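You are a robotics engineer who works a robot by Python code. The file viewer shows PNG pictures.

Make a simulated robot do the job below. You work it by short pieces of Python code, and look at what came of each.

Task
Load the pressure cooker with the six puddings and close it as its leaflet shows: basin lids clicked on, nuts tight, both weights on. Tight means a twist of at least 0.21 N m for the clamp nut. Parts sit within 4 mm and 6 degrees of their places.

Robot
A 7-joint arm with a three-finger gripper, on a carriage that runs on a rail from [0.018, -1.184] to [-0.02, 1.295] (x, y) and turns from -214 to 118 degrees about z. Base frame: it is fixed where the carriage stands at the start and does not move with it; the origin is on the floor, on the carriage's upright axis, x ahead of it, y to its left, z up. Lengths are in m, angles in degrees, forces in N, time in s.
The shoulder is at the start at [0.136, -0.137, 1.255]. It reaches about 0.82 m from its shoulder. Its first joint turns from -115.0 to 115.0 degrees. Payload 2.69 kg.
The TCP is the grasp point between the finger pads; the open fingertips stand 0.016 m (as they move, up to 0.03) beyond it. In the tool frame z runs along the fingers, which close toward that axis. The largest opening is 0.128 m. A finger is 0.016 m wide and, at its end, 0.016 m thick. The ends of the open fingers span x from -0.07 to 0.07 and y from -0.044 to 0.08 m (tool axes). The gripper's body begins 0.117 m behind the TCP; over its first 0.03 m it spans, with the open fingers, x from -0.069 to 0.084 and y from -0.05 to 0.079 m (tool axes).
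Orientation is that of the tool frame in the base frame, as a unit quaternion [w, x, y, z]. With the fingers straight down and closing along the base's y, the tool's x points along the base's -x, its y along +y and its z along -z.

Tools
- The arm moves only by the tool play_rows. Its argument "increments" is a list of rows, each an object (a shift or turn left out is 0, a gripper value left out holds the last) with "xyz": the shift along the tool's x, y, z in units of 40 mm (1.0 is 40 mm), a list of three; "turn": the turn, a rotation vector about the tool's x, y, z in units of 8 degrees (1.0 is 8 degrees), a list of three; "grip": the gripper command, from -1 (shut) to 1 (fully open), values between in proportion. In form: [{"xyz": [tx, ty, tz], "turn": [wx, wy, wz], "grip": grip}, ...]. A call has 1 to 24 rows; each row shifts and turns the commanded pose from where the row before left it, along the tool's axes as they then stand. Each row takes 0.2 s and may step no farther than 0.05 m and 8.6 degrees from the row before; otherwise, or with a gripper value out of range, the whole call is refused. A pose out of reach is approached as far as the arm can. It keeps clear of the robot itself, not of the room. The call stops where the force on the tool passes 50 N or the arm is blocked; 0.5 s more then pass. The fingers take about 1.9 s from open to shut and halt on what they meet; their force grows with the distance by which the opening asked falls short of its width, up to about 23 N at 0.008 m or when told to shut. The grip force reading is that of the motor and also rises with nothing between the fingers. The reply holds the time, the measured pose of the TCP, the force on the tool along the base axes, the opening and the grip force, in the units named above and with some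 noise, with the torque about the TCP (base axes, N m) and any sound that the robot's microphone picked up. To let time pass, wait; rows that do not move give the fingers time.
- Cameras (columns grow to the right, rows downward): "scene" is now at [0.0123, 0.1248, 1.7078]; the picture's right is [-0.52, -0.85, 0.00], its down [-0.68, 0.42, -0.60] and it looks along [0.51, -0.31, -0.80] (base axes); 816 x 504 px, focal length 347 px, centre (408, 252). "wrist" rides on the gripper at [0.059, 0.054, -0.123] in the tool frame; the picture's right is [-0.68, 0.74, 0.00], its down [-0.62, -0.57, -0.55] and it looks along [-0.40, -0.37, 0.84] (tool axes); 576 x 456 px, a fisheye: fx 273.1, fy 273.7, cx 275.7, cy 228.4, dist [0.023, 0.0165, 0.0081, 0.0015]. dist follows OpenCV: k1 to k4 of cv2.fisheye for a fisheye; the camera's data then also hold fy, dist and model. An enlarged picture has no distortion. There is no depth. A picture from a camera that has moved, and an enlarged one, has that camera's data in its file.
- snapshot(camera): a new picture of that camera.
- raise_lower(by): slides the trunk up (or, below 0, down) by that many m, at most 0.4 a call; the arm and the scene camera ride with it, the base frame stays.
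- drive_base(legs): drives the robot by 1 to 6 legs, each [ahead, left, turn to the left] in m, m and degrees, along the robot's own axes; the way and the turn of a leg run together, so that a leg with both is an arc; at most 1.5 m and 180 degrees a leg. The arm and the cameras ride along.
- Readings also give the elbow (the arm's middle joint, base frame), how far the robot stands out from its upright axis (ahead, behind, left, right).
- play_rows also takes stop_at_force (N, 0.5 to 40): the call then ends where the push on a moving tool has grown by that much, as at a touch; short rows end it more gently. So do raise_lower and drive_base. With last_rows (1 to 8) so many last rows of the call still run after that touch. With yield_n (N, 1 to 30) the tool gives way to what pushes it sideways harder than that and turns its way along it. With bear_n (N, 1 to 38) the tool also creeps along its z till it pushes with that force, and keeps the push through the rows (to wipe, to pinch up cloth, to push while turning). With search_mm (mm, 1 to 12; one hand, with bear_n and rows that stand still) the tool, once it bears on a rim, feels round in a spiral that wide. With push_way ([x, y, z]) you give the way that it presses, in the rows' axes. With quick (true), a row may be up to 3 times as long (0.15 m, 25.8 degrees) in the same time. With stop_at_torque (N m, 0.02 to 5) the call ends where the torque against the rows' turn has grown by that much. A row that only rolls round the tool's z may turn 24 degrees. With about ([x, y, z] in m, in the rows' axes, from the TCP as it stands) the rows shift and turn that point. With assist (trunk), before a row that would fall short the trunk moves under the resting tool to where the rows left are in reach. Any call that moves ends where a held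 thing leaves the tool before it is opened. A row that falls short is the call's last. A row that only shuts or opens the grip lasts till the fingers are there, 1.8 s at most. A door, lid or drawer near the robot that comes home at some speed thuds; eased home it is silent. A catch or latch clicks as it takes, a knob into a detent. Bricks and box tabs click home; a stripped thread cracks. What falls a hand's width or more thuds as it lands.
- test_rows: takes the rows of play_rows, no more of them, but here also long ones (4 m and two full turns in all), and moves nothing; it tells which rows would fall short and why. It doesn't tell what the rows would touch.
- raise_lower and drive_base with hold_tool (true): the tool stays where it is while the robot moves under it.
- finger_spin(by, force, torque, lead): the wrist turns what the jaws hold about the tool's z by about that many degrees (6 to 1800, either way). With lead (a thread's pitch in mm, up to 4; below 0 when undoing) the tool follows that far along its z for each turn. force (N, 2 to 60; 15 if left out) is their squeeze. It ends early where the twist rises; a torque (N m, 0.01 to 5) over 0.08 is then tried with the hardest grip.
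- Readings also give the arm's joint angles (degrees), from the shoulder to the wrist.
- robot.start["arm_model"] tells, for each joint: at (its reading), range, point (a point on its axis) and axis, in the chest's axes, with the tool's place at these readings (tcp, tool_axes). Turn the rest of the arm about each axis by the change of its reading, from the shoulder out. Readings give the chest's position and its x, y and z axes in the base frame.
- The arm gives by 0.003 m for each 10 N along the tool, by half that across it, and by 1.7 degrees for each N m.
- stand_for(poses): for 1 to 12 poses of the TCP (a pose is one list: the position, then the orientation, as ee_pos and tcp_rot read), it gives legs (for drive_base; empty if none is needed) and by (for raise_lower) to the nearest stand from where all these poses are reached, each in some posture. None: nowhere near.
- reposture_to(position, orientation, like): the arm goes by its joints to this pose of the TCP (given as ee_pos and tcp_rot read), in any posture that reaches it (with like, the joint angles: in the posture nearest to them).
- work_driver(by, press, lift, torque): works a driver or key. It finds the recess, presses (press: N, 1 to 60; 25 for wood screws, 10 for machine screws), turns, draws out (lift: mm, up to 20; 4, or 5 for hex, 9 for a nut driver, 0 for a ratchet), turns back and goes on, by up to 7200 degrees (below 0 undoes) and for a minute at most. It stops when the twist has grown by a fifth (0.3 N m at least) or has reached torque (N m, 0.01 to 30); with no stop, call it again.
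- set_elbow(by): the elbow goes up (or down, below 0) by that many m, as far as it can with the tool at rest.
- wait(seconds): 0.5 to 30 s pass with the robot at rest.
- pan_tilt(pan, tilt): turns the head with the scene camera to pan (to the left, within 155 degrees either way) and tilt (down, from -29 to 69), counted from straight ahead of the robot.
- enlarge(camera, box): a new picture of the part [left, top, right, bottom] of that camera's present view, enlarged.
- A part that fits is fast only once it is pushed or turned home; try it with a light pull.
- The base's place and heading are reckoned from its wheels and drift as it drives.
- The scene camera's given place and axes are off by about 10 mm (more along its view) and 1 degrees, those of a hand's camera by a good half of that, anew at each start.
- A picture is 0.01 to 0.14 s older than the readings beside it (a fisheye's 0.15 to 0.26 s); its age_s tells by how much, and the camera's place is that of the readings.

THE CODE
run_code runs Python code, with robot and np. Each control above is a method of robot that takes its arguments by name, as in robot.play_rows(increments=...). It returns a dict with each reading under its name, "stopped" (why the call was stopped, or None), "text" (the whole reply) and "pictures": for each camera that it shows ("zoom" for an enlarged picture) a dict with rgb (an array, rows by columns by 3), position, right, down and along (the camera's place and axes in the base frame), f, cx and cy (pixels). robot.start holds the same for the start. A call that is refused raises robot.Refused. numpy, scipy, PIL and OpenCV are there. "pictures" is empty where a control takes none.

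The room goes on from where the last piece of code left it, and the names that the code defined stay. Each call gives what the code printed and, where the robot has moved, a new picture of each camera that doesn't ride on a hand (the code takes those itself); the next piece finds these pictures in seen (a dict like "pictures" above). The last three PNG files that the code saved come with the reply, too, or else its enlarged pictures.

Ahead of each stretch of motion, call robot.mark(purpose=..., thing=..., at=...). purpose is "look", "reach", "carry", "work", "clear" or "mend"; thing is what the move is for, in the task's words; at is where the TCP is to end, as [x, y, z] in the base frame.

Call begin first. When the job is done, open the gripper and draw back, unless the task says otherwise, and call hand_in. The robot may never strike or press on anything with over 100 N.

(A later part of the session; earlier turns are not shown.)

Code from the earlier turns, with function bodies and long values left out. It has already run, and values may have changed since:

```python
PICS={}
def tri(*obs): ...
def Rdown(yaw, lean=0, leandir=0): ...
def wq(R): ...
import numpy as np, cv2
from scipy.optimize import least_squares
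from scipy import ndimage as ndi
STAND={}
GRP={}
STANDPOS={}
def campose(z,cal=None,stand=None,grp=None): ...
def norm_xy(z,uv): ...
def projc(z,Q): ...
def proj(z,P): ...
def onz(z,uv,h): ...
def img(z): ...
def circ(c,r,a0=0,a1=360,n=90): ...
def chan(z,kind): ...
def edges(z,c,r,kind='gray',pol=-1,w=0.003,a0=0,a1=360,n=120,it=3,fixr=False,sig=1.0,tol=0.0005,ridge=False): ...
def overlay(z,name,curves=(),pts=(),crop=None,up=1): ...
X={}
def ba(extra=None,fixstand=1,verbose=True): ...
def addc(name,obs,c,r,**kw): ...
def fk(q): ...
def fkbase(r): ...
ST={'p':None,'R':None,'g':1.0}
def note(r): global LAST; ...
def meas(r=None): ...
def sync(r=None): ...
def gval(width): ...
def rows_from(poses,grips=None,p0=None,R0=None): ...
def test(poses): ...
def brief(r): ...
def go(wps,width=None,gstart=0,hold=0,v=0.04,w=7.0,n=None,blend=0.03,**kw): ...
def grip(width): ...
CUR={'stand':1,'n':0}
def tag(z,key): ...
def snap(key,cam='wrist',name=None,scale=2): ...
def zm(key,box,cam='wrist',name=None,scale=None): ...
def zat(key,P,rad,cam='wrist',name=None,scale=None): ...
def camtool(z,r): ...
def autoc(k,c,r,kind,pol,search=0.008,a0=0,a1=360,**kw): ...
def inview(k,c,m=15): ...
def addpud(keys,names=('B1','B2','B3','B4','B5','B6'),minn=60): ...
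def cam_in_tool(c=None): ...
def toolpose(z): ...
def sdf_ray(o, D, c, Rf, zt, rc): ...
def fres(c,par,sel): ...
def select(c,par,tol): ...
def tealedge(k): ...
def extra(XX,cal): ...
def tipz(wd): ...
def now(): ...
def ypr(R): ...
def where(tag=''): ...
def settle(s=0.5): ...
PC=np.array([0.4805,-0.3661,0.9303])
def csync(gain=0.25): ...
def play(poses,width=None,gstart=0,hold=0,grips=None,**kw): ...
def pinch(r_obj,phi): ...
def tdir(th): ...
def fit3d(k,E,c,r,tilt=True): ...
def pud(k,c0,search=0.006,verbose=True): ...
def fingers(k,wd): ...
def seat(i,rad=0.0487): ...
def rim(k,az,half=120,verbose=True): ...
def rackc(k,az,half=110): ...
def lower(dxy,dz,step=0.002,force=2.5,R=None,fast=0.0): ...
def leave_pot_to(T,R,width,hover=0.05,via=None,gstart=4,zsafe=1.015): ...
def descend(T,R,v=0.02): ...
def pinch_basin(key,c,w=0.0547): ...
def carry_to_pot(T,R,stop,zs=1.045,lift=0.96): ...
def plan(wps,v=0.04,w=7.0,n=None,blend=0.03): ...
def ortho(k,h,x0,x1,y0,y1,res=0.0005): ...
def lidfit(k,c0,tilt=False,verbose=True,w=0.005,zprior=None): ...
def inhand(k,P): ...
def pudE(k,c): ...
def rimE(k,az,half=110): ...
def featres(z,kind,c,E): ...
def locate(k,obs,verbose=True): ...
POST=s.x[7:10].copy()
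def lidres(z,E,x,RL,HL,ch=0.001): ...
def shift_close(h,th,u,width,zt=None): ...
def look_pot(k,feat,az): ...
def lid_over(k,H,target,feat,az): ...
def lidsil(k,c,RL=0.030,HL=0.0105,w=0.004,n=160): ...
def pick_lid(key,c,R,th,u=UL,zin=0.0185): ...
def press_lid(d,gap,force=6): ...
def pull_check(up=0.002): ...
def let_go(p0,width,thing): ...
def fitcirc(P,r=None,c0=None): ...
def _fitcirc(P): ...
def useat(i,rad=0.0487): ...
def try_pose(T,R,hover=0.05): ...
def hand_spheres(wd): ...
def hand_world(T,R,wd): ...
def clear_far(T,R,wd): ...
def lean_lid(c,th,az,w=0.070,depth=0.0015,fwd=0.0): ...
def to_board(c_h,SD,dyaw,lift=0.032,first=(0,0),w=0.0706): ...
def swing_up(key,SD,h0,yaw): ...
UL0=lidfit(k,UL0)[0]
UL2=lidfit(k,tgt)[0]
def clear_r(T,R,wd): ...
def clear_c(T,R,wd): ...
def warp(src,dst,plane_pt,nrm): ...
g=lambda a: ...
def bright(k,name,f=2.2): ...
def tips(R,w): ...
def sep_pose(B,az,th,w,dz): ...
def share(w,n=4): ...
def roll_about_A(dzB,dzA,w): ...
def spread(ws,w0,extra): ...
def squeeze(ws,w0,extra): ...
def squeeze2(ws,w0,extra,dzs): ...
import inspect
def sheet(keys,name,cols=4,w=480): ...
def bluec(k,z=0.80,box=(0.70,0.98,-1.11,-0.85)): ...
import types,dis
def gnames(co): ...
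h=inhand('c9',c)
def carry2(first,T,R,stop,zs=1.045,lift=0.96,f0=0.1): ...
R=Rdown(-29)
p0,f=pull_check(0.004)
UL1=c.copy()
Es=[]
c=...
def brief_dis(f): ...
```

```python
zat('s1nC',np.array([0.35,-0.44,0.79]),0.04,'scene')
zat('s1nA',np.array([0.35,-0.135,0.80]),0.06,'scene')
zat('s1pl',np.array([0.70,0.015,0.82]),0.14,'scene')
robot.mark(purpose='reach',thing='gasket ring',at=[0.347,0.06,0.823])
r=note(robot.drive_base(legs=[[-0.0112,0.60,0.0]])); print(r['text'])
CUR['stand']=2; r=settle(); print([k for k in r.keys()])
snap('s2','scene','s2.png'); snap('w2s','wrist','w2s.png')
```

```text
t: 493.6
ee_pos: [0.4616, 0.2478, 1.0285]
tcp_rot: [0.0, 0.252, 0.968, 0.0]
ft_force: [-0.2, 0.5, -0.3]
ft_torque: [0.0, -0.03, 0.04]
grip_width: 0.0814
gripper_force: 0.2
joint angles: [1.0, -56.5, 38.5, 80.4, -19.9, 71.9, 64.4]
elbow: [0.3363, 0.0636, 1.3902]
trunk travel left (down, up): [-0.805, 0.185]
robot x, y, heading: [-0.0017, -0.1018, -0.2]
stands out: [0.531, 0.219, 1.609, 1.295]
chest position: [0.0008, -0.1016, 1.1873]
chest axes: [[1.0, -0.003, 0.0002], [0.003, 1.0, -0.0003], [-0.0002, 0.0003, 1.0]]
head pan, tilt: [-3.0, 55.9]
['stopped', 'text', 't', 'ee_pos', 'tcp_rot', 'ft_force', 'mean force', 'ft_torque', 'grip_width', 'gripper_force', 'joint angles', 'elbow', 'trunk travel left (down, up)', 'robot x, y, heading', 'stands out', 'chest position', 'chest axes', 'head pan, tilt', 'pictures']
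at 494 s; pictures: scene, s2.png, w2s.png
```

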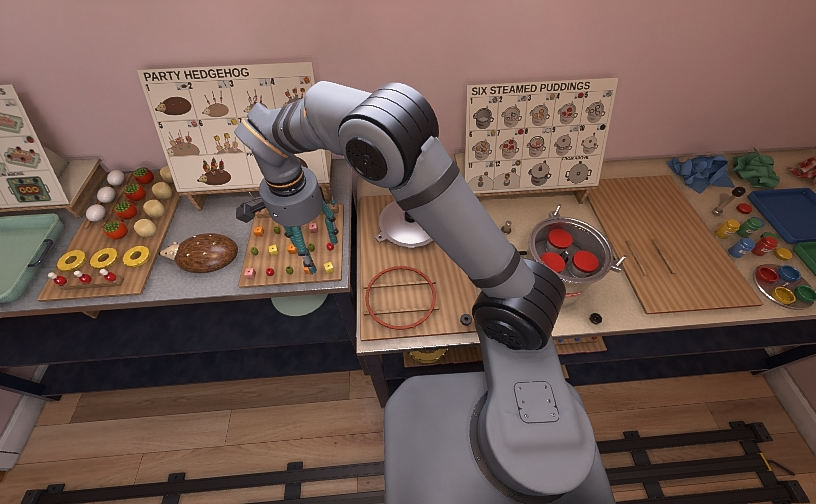

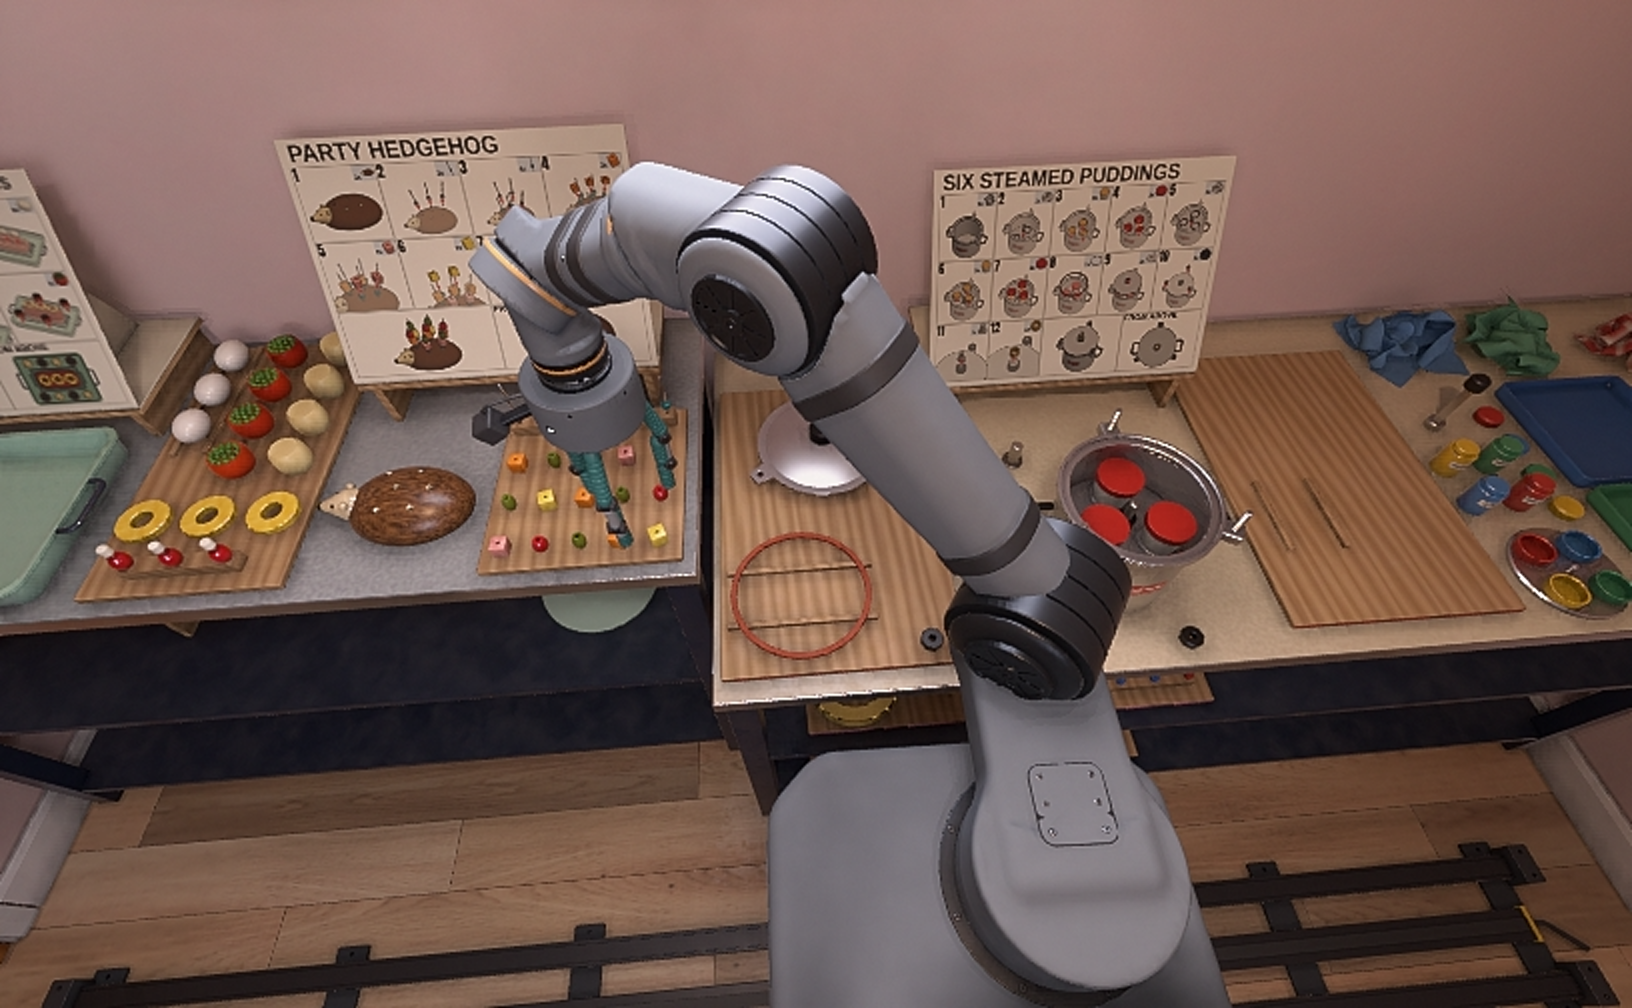

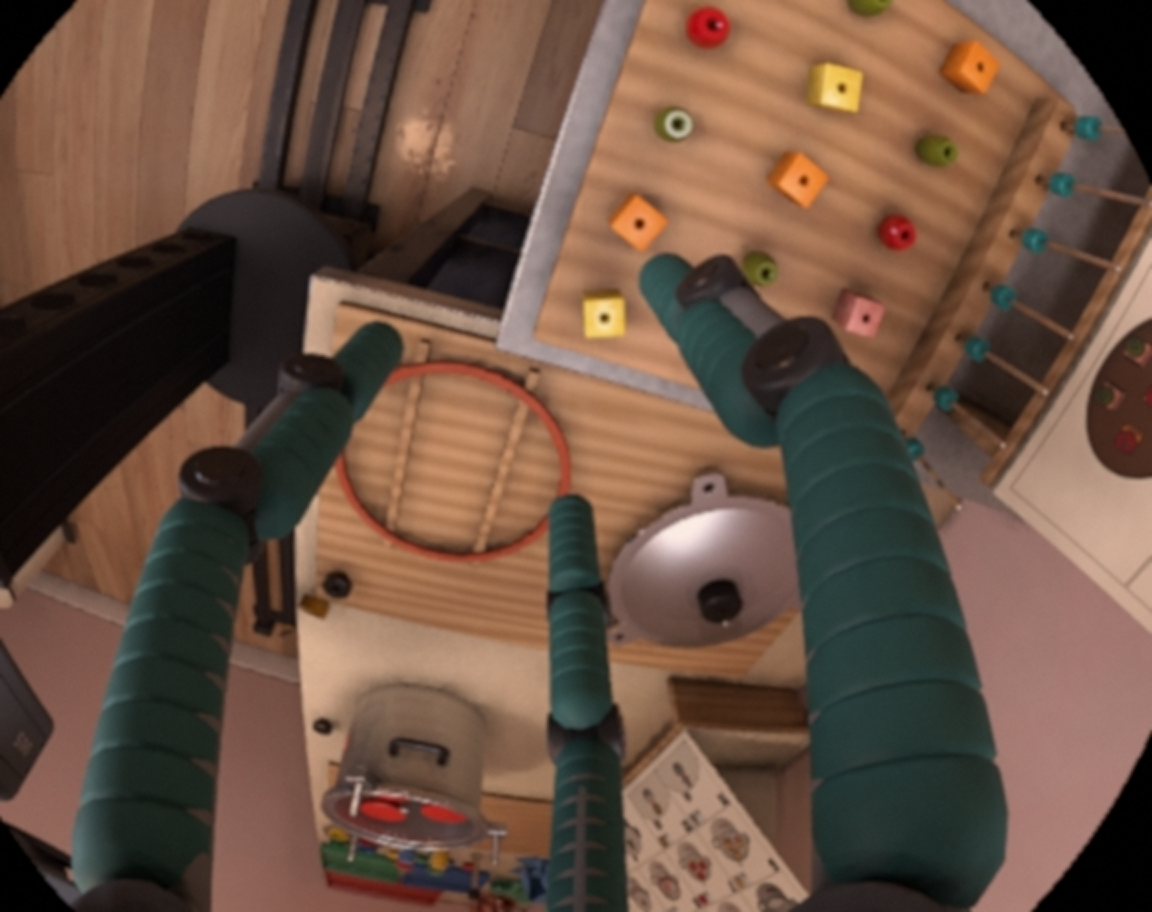

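```python
STANDPOS[2]=np.array([-0.0017,-0.1018,0.0])
zat('s2p',np.array([0.49,-0.37,0.93]),0.125,'scene','s2p.png')
zat('s2g',np.array([0.44,0.06,0.80]),0.115,'scene','s2g.png')
zat('s2l',np.array([0.79,-0.36,0.93]),0.14,'scene','s2l.png')
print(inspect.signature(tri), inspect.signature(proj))
for n in ('studB','studR','studL','nutA','nutC','weight'): print(n,np.round(proj('s2p',X[n][:3]),1),np.round(proj('s2',X[n][:3]),1))
```

```text
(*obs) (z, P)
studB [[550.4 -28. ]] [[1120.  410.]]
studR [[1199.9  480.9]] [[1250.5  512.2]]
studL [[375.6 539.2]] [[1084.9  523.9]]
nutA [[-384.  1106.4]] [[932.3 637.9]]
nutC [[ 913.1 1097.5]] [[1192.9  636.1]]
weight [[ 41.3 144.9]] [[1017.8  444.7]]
at 494 s; pictures: s2p.png, s2g.png, s2l.png
```

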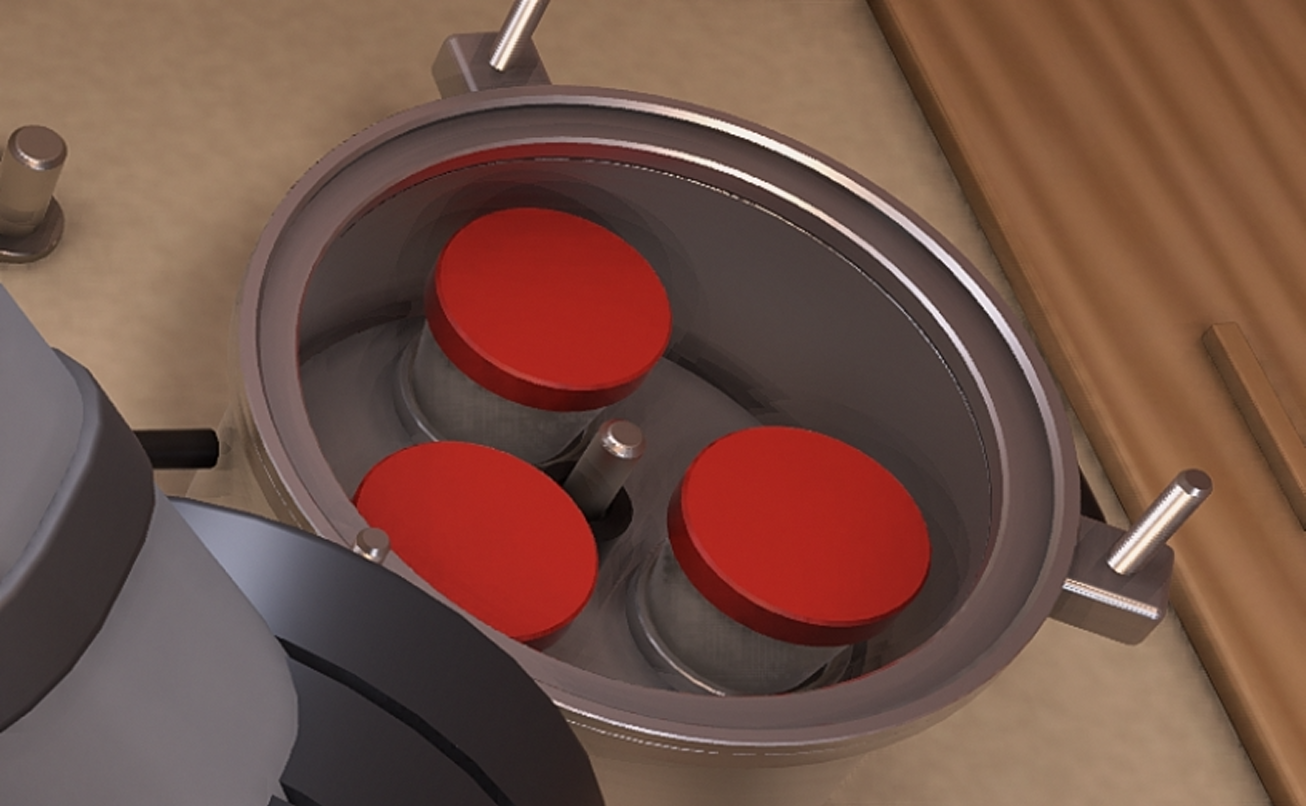

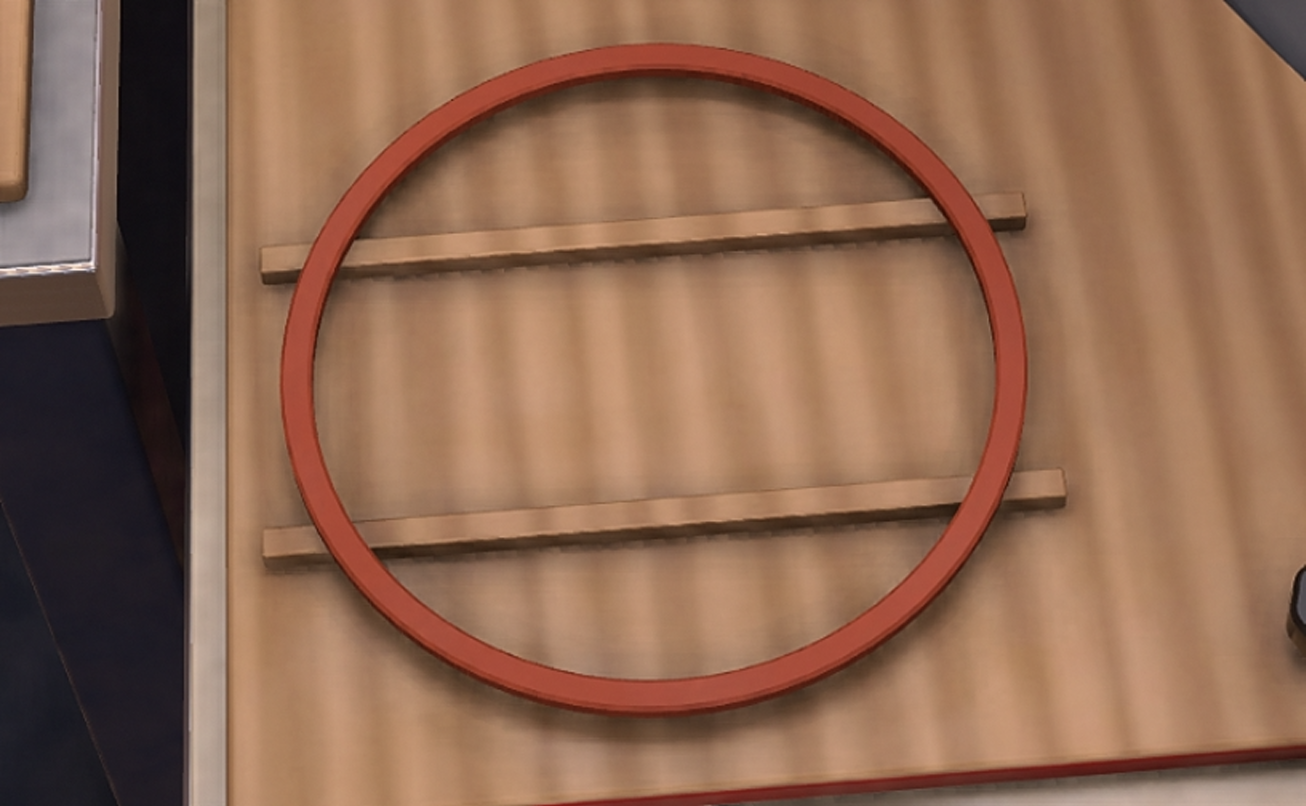

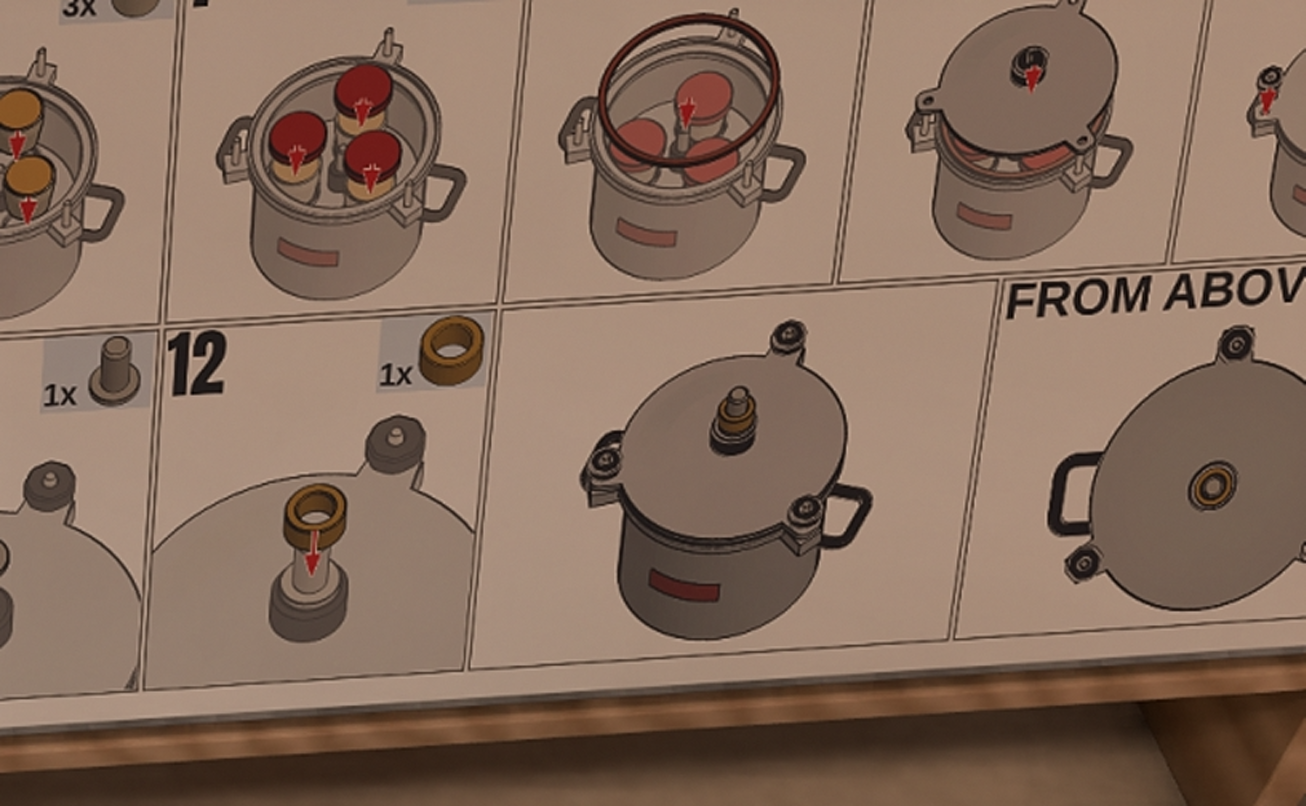

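```python
obs=[('studR',(1193.5,481)),('studL',(372,540)),('weight',(37,145))]
def fs_(x):
    STAND[2]=x
    return np.r_[np.concatenate([np.ravel(proj('s2p',X[n][:3]))-np.array(uv) for n,uv in obs]),x[2]/0.002]
s=least_squares(fs_,np.zeros(3),x_scale=0.001); STAND[2]=s.x; print(s.x,s.fun.round(1))
print('post',np.round(proj('s2p',POST),1))
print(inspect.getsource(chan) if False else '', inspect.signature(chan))
# slat ends and table corner in two views
print('slat ends',tri(('c15s',(1043,213)),('s2g',(1022,193))),tri(('c15s',(981,454)),('s2g',(1062,468))))
print('table corner',tri(('c15s',(88,288)),('s2g',(95,266))))
for k in ('s2g','c15s'):
    for r_,pol in ((0.0955,-1),(0.0875,1)):
        try:
            cc,rr,E,m,sc=autoc(k,np.array([0.439,0.066,0.803]),r_,'red',pol,search=0.008); print(k,r_,cc,rr,len(E),m)
        except Exception as e: print(k,e)
```

```text
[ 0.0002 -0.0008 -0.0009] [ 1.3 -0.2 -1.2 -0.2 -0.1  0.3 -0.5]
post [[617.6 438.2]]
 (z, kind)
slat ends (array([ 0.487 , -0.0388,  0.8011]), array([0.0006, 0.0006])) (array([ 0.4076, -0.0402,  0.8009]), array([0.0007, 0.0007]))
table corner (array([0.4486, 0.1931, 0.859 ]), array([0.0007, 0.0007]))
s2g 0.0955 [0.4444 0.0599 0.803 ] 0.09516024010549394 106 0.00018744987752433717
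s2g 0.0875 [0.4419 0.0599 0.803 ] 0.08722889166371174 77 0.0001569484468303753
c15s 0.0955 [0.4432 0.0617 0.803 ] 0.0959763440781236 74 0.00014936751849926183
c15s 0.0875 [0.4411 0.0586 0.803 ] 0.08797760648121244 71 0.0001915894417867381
at 494 s; pictures: none, as the robot has not moved
```

```python
def redness(z):
    a=z['rgb'].astype(float); return 255*(a[...,0]-a[...,1])/(a[...,0]+a[...,1]+20)
def ringres(k,Eo,Ei,c,n,t,ro,ri):
    z=PICS[k]; p,R=campose(z); n=np.array([n[0],n[1],1.]); n/=np.linalg.norm(n); out=[]
    for E,o in ((Eo,1),(Ei,0)):
        if E is None or len(E)==0: continue
        D=norm_xy(z,E)@R.T; rs=[]
        for d in (0,t):
            cc=c-n*d; P=p+D*(((cc-p)@n)/(D@n))[:,None]; rs.append(np.linalg.norm(P-cc,axis=1))
        out.append(np.minimum(*rs)-ro if o else np.maximum(*rs)-ri)
    return np.concatenate(out)
def ringE(k,c,n=(0,0),t=0.004,ro=0.095,ri=0.0872,w=0.003,N=180,thr=0.5):
    """edge pixels (raw picture) of the red band along radial lines"""
    z=PICS[k]; p,R=campose(z); G=ndi.gaussian_filter(redness(z),0.7); A=z['rgb'].astype(float)
    nn=np.array([n[0],n[1],1.]); nn/=np.linalg.norm(nn); e1=np.cross([0,1,0],nn); e1/=np.linalg.norm(e1); e2=np.cross(nn,e1)
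    rs=np.arange(ri-w-0.002,ro+w+0.002,0.0001); Eo=[];Ei=[]
    for a in np.linspace(0,2*np.pi,N,endpoint=False):
        P=c-nn*t/2+np.outer(rs,e1*np.cos(a)+e2*np.sin(a)); uv=projc(z,(P-p)@R)
        if uv.min()<2 or uv[:,0].max()>G.shape[1]-3 or uv[:,1].max()>G.shape[0]-3: continue
        g=ndi.map_coordinates(G,uv.T[::-1],order=1); j=ndi.uniform_filter1d(g,40).argmax(); top=np.median(g[max(j-15,0):j+15])
        if top<75: continue
        for sgn,L in ((1,Eo),(-1,Ei)):
            idx=np.arange(j,len(g)) if sgn>0 else np.arange(j,-1,-1); gg=g[idx]; bg=np.median(gg[-12:])
            if top-bg<25 or bg<-8: continue
            b=np.nonzero(gg<bg+(top-bg)*thr)[0]
            if len(b) and b[0]>5: L.append(uv[idx[b[0]]]*0.5+uv[idx[b[0]-1]]*0.5)
    return np.array(Eo),np.array(Ei)
c=np.array([0.443,0.0599,0.804]); EE={k:ringE(k,c) for k in ('s2g','c15s')}
f_=lambda x: np.concatenate([ringres(k,*EE[k],x[:3],(0,0),*x[3:]) for k in EE])
s=least_squares(f_,np.r_[c,0.004,0.095,0.087],x_scale=0.001,loss='soft_l1',f_scale=0.0002); print(s.x,np.median(abs(s.fun)),[len(e) for k in EE for e in EE[k]])
for k in EE:
    f_=lambda x: ringres(k,*EE[k],np.r_[x[:2],0.8045],(0,0),*x[2:])
    s=least_squares(f_,np.r_[c[:2],0.004,0.095,0.087],x_scale=0.001,loss='soft_l1',f_scale=0.0002); print(k,s.x,np.median(abs(s.fun)))
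overlay('s2g','a.png',pts=list(EE['s2g']))
```

```text
[ 0.4576  0.0886  0.811  -0.      0.0679  0.0673] 0.002975614698854087 [7, 7, 3, 2]
s2g [ 0.4855  0.1215 -0.      0.0609  0.0547] 0.00015849429147890906
c15s [ 0.4461  0.0553 -0.      0.0959  0.0891] 0.001069115915674032
at 494 s; pictures: a.png
```

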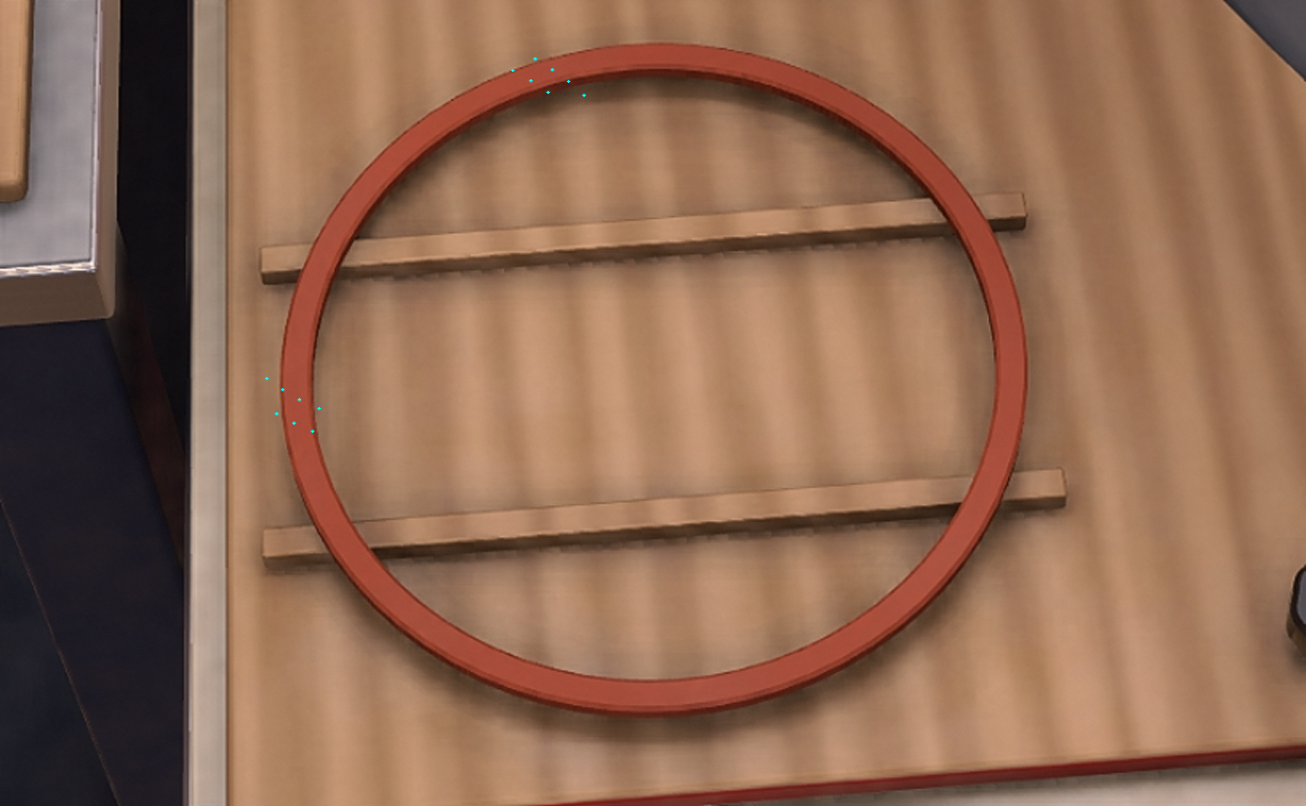

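```python
def redness(z):
    a=np.asarray(z['big']).astype(float); return 255*(a[...,0]-a[...,1])/(a[...,0]+a[...,1]+20)
c=np.array([0.443,0.0599,0.804]); EE={k:ringE(k,c) for k in ('s2g','c15s')}
f_=lambda x: np.concatenate([ringres(k,*EE[k],x[:3],(0,0),*x[3:]) for k in EE])
s=least_squares(f_,np.r_[c,0.004,0.095,0.087],x_scale=0.001,loss='soft_l1',f_scale=0.0002); print(s.x,np.median(abs(s.fun)),[len(e) for k in EE for e in EE[k]])
for k in EE:
    f_=lambda x: ringres(k,*EE[k],np.r_[x[:2],0.8045],(0,0),*x[2:])
    s=least_squares(f_,np.r_[c[:2],0.004,0.095,0.087],x_scale=0.001,loss='soft_l1',f_scale=0.0002); print(k,s.x,np.median(abs(s.fun)))
overlay('s2g','a.png',pts=list(EE['s2g']))
```

```text
[0.4424 0.0599 0.8069 0.0036 0.0944 0.0862] 0.0003434410971372634 [180, 180, 180, 178]
s2g [0.4441 0.0599 0.0037 0.0946 0.0865] 4.999719982221734e-05
c15s [0.4431 0.0616 0.0035 0.0946 0.0864] 6.692879603682061e-05
at 494 s; pictures: a.png
```

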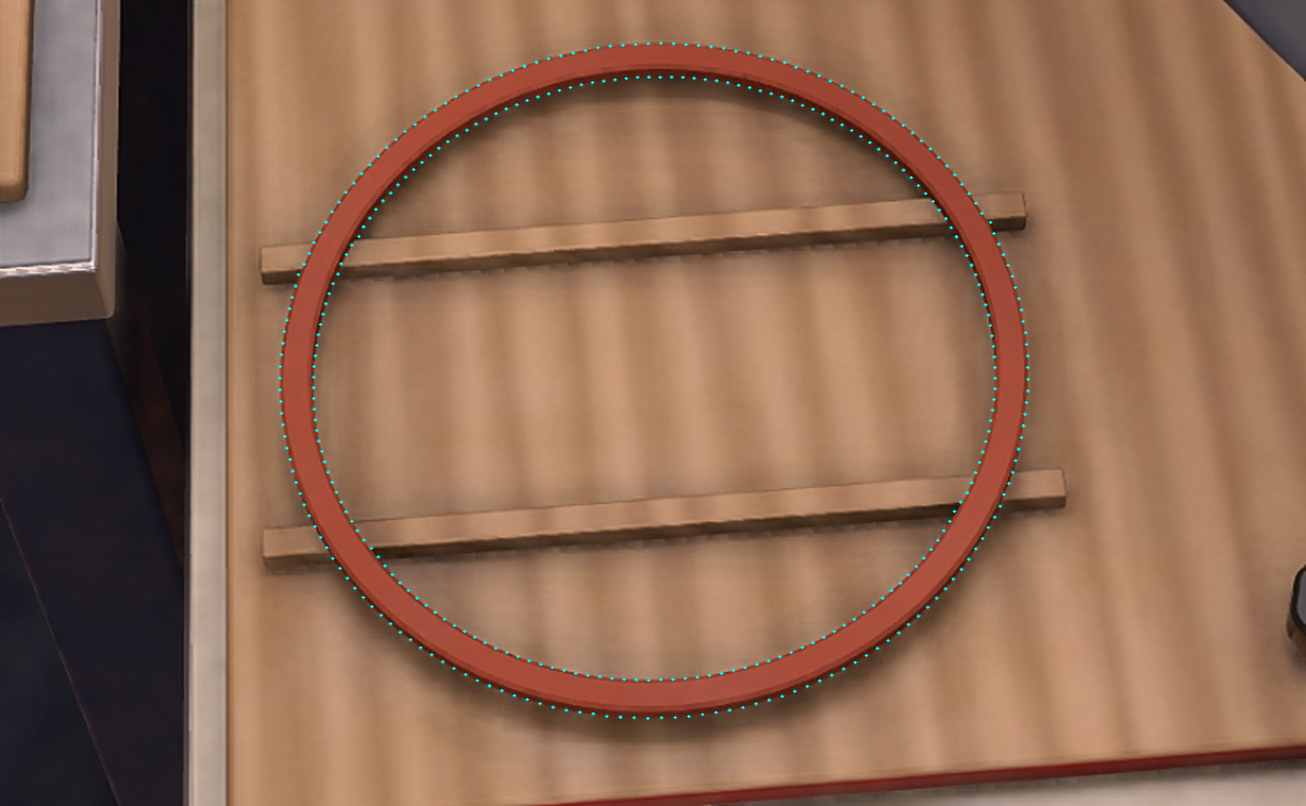

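```python
GC=np.array([0.4438,0.0603,0.804]); R=Rdown(30)
print([round(tipz(w),4) for w in (0.01,0.015,0.025,0.035)])
TG=GC+R.apply(tdir(30))*0.094; TG[2]=0.7975+tipz(0.015); print(TG)
csync(0.5)
p=plan([(np.array([0.40,0.13,1.0]),Rdown(-5)),(TG+[0,0,0.10],R),(TG+[0,0,0.035],R)],blend=0.04); print(len(p),test(p))
r=play(p,width=0.035,gstart=0); settle(); where()
def ringfit(k,c,n=(0,0),tilt=True,zfix=None,w=0.003,verbose=True):
    c=np.array(c,float); n=np.array(n,float)
    for it in range(3):
        Eo,Ei=ringE(k,c,n,ro=0.0945,ri=0.0865,w=w if it==0 else 0.002)
        f_=lambda x: np.r_[ringres(k,Eo,Ei,x[:3],x[3:5],0.0038,0.0945+x[5],0.0865-x[5]),x[3:5]*(1e-4 if tilt else 10),x[5]*0.5,(0 if zfix is None else (x[2]-zfix)*10)]
        s=least_squares(f_,np.r_[c,n,0],x_scale=[.001,.001,.001,.01,.01,.001],loss='cauchy',f_scale=0.00015); c=s.x[:3]; n=s.x[3:5]
    if verbose: print(k,'ring',c,'tilt',np.degrees(n).round(2),len(Eo),len(Ei),'med %.3f'%(np.median(abs(s.fun))*1000),'fat %.2f'%(s.x[5]*1000))
    return c,n,np.vstack([e for e in (Eo,Ei) if len(e)])
snap('g1','wrist'); c,n,E=ringfit('g1',GC); overlay('g1','a.png',pts=[E])
h=inhand('g1',c); print('u,v,z',h@tdir(30),h@tdir(120),h[2])
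```

```text
[0.0261, 0.027, 0.0283, 0.0292]
[0.3498 0.0603 0.8245]
12 every row is in reach
t 496.9 p [0.3511 0.0589 0.858 ] err [ 1.3 -1.4 -1.5] [ 0.    0.   -0.09] F [-0.3, -0.2, -0.2] T [0.04, 0.01, -0.02] w 0.0352 gf 0.1 q [33, -91, 47, 127, -2, 7, 26] chest z 1.1955 ["joints allow a turn about the tool's z of: [150.0, -360.0]"]
 cam pose [0.3484 0.0611 0.8588] yaw,lean x,y [29.82  0.18  0.05] err mm [-1.4  0.8 -0.6] [ 0.05 -0.18 -0.18]
Traceback (most recent call last):
  File "code183", line 15, in <module>
    snap('g1','wrist'); c,n,E=ringfit('g1',GC); overlay('g1','a.png',pts=[E])
                              ~~~~~~~^^^^^^^^^
  File "code183", line 10, in ringfit
    Eo,Ei=ringE(k,c,n,ro=0.0945,ri=0.0865,w=w if it==0 else 0.002)
          ~~~~~^^^^^^^^^^^^^^^^^^^^^^^^^^^^^^^^^^^^^^^^^^^^^^^^^^^
  File "code181", line 14, in ringE
    z=PICS[k]; p,R=campose(z); G=ndi.gaussian_filter(redness(z),0.7); A=z['rgb'].astype(float)
                                                     ~~~~~~~^^^
  File "code182", line 2, in redness
    a=np.asarray(z['big']).astype(float); return 255*(a[...,0]-a[...,1])/(a[...,0]+a[...,1]+20)
                 ~^^^^^^^
KeyError: 'big'
at 497 s; pictures: scene
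```

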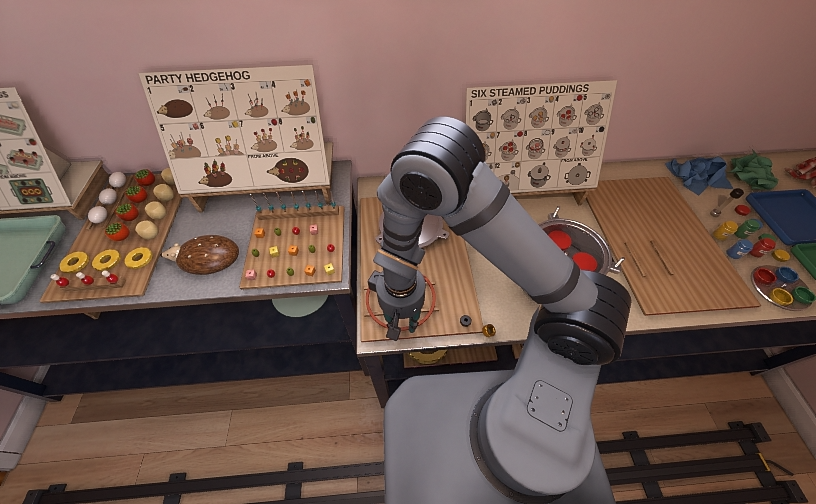

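```python
def redness(z):
    if 'big' not in z: chan(z,'gray')
    a=np.asarray(z['big']).astype(float); return 255*(a[...,0]-a[...,1])/(a[...,0]+a[...,1]+20)
c,n,E=ringfit('g1',GC); overlay('g1','a.png',pts=[E])
h=inhand('g1',c); print('u,v,z',h@tdir(30),h@tdir(120),h[2])
c,n,E=ringfit('g1',GC,tilt=False)
h=inhand('g1',c); print('u,v,z',h@tdir(30),h@tdir(120),h[2])
```

```text
g1 ring [0.4428 0.0608 0.8049] tilt [-0.76  0.07] 90 88 med 0.150 fat -0.01
u,v,z -0.09379025170798243 0.0011055968437697365 0.05423848904962342
g1 ring [0.4424 0.0606 0.8048] tilt [ 0. -0.] 87 88 med 0.232 fat -0.04
u,v,z -0.09338511765611081 0.0009352420241874243 0.05432759121796074
at 497 s; pictures: a.png
```

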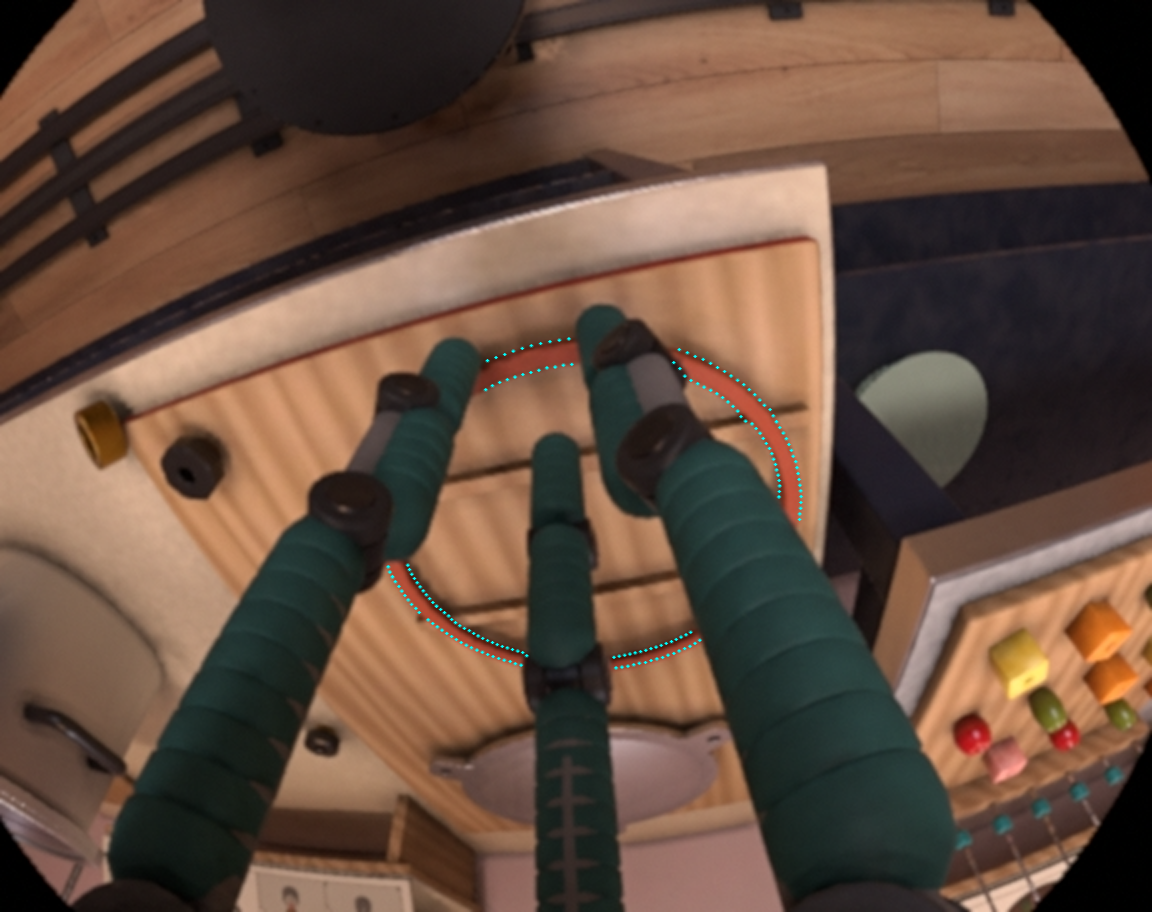

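```python
csync(); d=R.apply(tdir(30)*0.0004+tdir(120)*0.001)+[0,0,-0.0335]
descend(ST['p']+d,R); settle(); where()
zat('g2',GC+[-0.06,0,0],0.09); c,n,E=ringfit('g2',GC); overlay('g2','a.png',pts=[E])
h=inhand('g2',c); print('u,v,z',h@tdir(30),h@tdir(120),h[2], 'near band',(lambda q:(q@tdir(30),q@tdir(120),q[2]))(inhand('g2',c+[-0.0905,0,0.0905*n[0]])))
```

```text
t 498.4 p [0.3485 0.0606 0.8262] err [ 0.5 -1.5  0.9] [-0.11 -0.03 -0.09] F [-0.1, 0.5, 0.1] T [-0.03, 0.02, -0.04] w 0.0352 gf 0.1 q [34, -92, 54, 124, -2, 2, 29] chest z 1.1955 ["joints allow a turn about the tool's z of: [310.0, -360.0]"]
 cam pose [0.3488 0.0621 0.8268] yaw,lean x,y [29.88  0.14 -0.03] err mm [0.7 0.  1.5] [-0.03 -0.14 -0.12]
g2 ring [0.4439 0.0606 0.8057] tilt [-0.2  -0.07] 71 64 med 0.080 fat 0.04
u,v,z -0.09473526151583099 -0.00010212593457289768 0.021276475679875645 near band (np.float64(-0.004235171559700333), np.float64(-0.00037659297562072296), np.float64(0.0213827380414795))
at 499 s; pictures: scene, a.png
```

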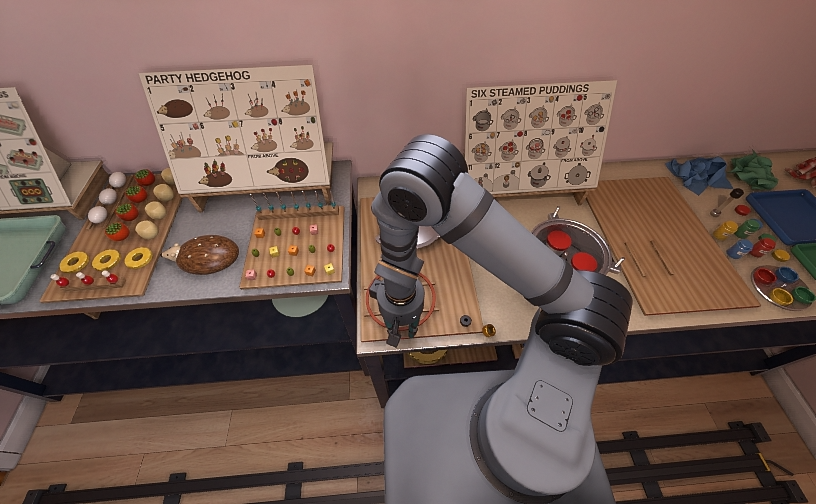

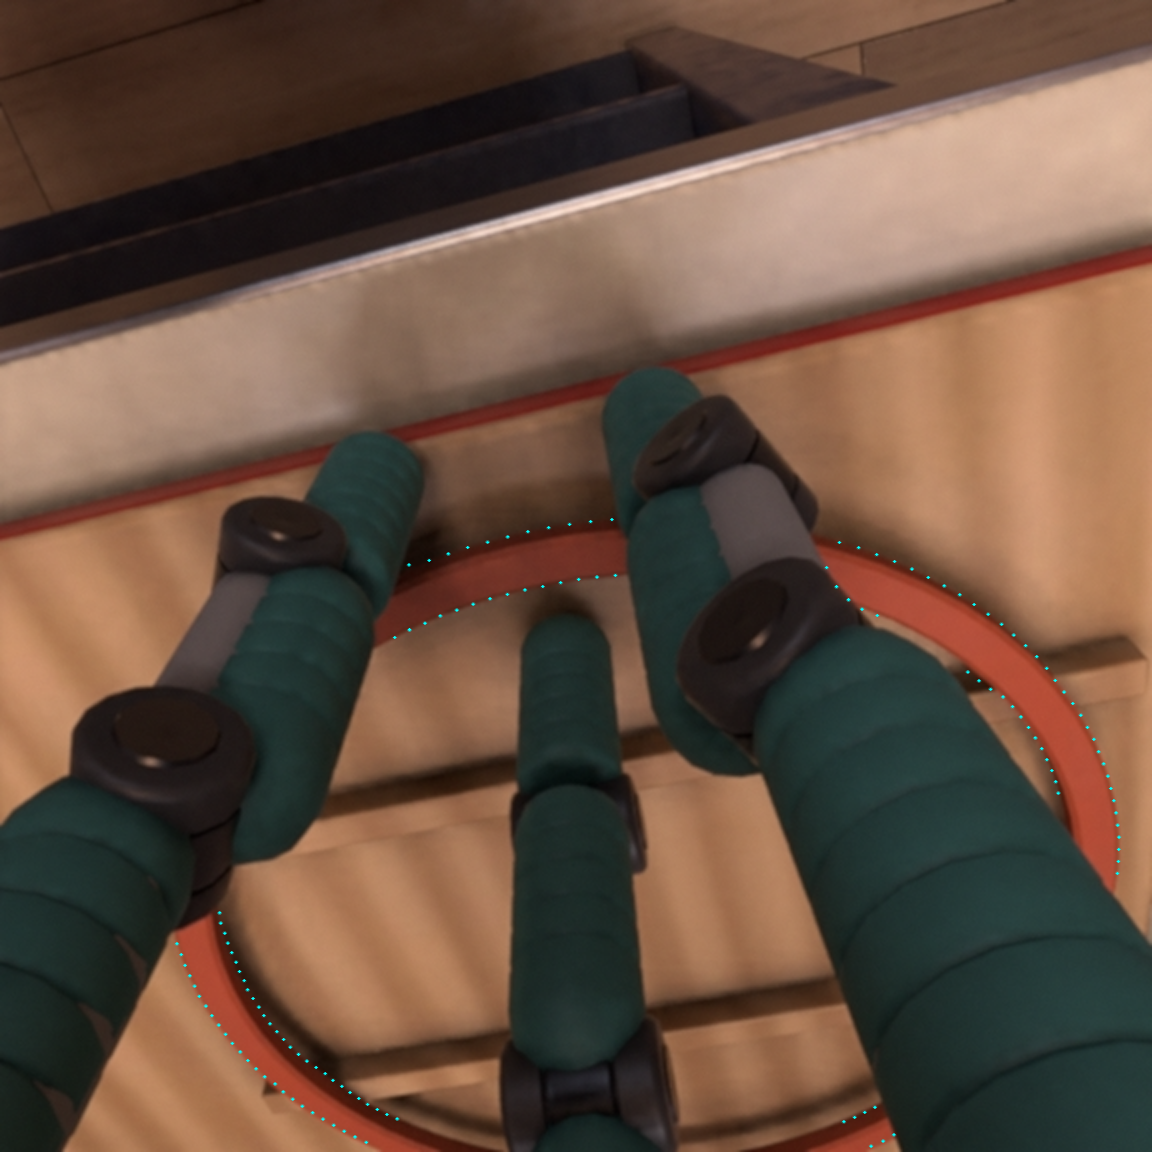

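```python
csync(); P=ST['p']+R.apply(tdir(30)*-0.0005)+[0,0,-0.0017]
ST['g']=-1
r=play([(P,ST['R'])]*5,grips=[None,-1,None,None,None]); r=settle(); brief(r)
snap('g3','wrist'); c,n,E=ringfit('g3',GC); overlay('g3','a.png',pts=[E])
h=inhand('g3',c); print('u,v,z',h@tdir(30),h@tdir(120),h[2], 'near band',(lambda q:(q@tdir(30),q@tdir(120),q[2]))(inhand('g3',c+[-0.0905,0,0.0905*n[0]])))
zat('g3z',GC+[-0.09,0,0],0.035,name='g3z.png')
```

```text
t 500.5 p [0.3488 0.0607 0.8234] err [-0.5 -1.4 -1.7] [ 0.04 -0.08 -0.06] F [-0.3, 0.3, 0.0] T [-0.03, 0.0, -0.01] w 0.0113 gf 23.0 q [34, -92, 54, 124, -3, 2, 29] chest z 1.1955 ['mean force: [0.01, 0.29, -0.1]', "joints allow a turn about the tool's z of: [310.0, -360.0]"]
t 501.0 p [0.3488 0.0607 0.8234] err [-0.5 -1.4 -1.7] [ 0.04 -0.08 -0.06] F [0.0, -0.5, 0.9] T [-0.01, 0.03, 0.02] w 0.0113 gf 23.1 q [34, -92, 54, 124, -3, 2, 29] chest z 1.1955 ['mean force: [0.28, -0.08, -0.23]']
g3 ring [0.4432 0.0603 0.8061] tilt [-0.58 -0.02] 98 96 med 0.168 fat -0.01
u,v,z -0.09348688935503605 0.0002757421149611374 0.019173839916242302 near band (np.float64(-0.0029858948366322134), np.float64(-6.529435283761297e-05), np.float64(0.019907295357170507))
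at 501 s; pictures: scene, a.png, g3z.png
```

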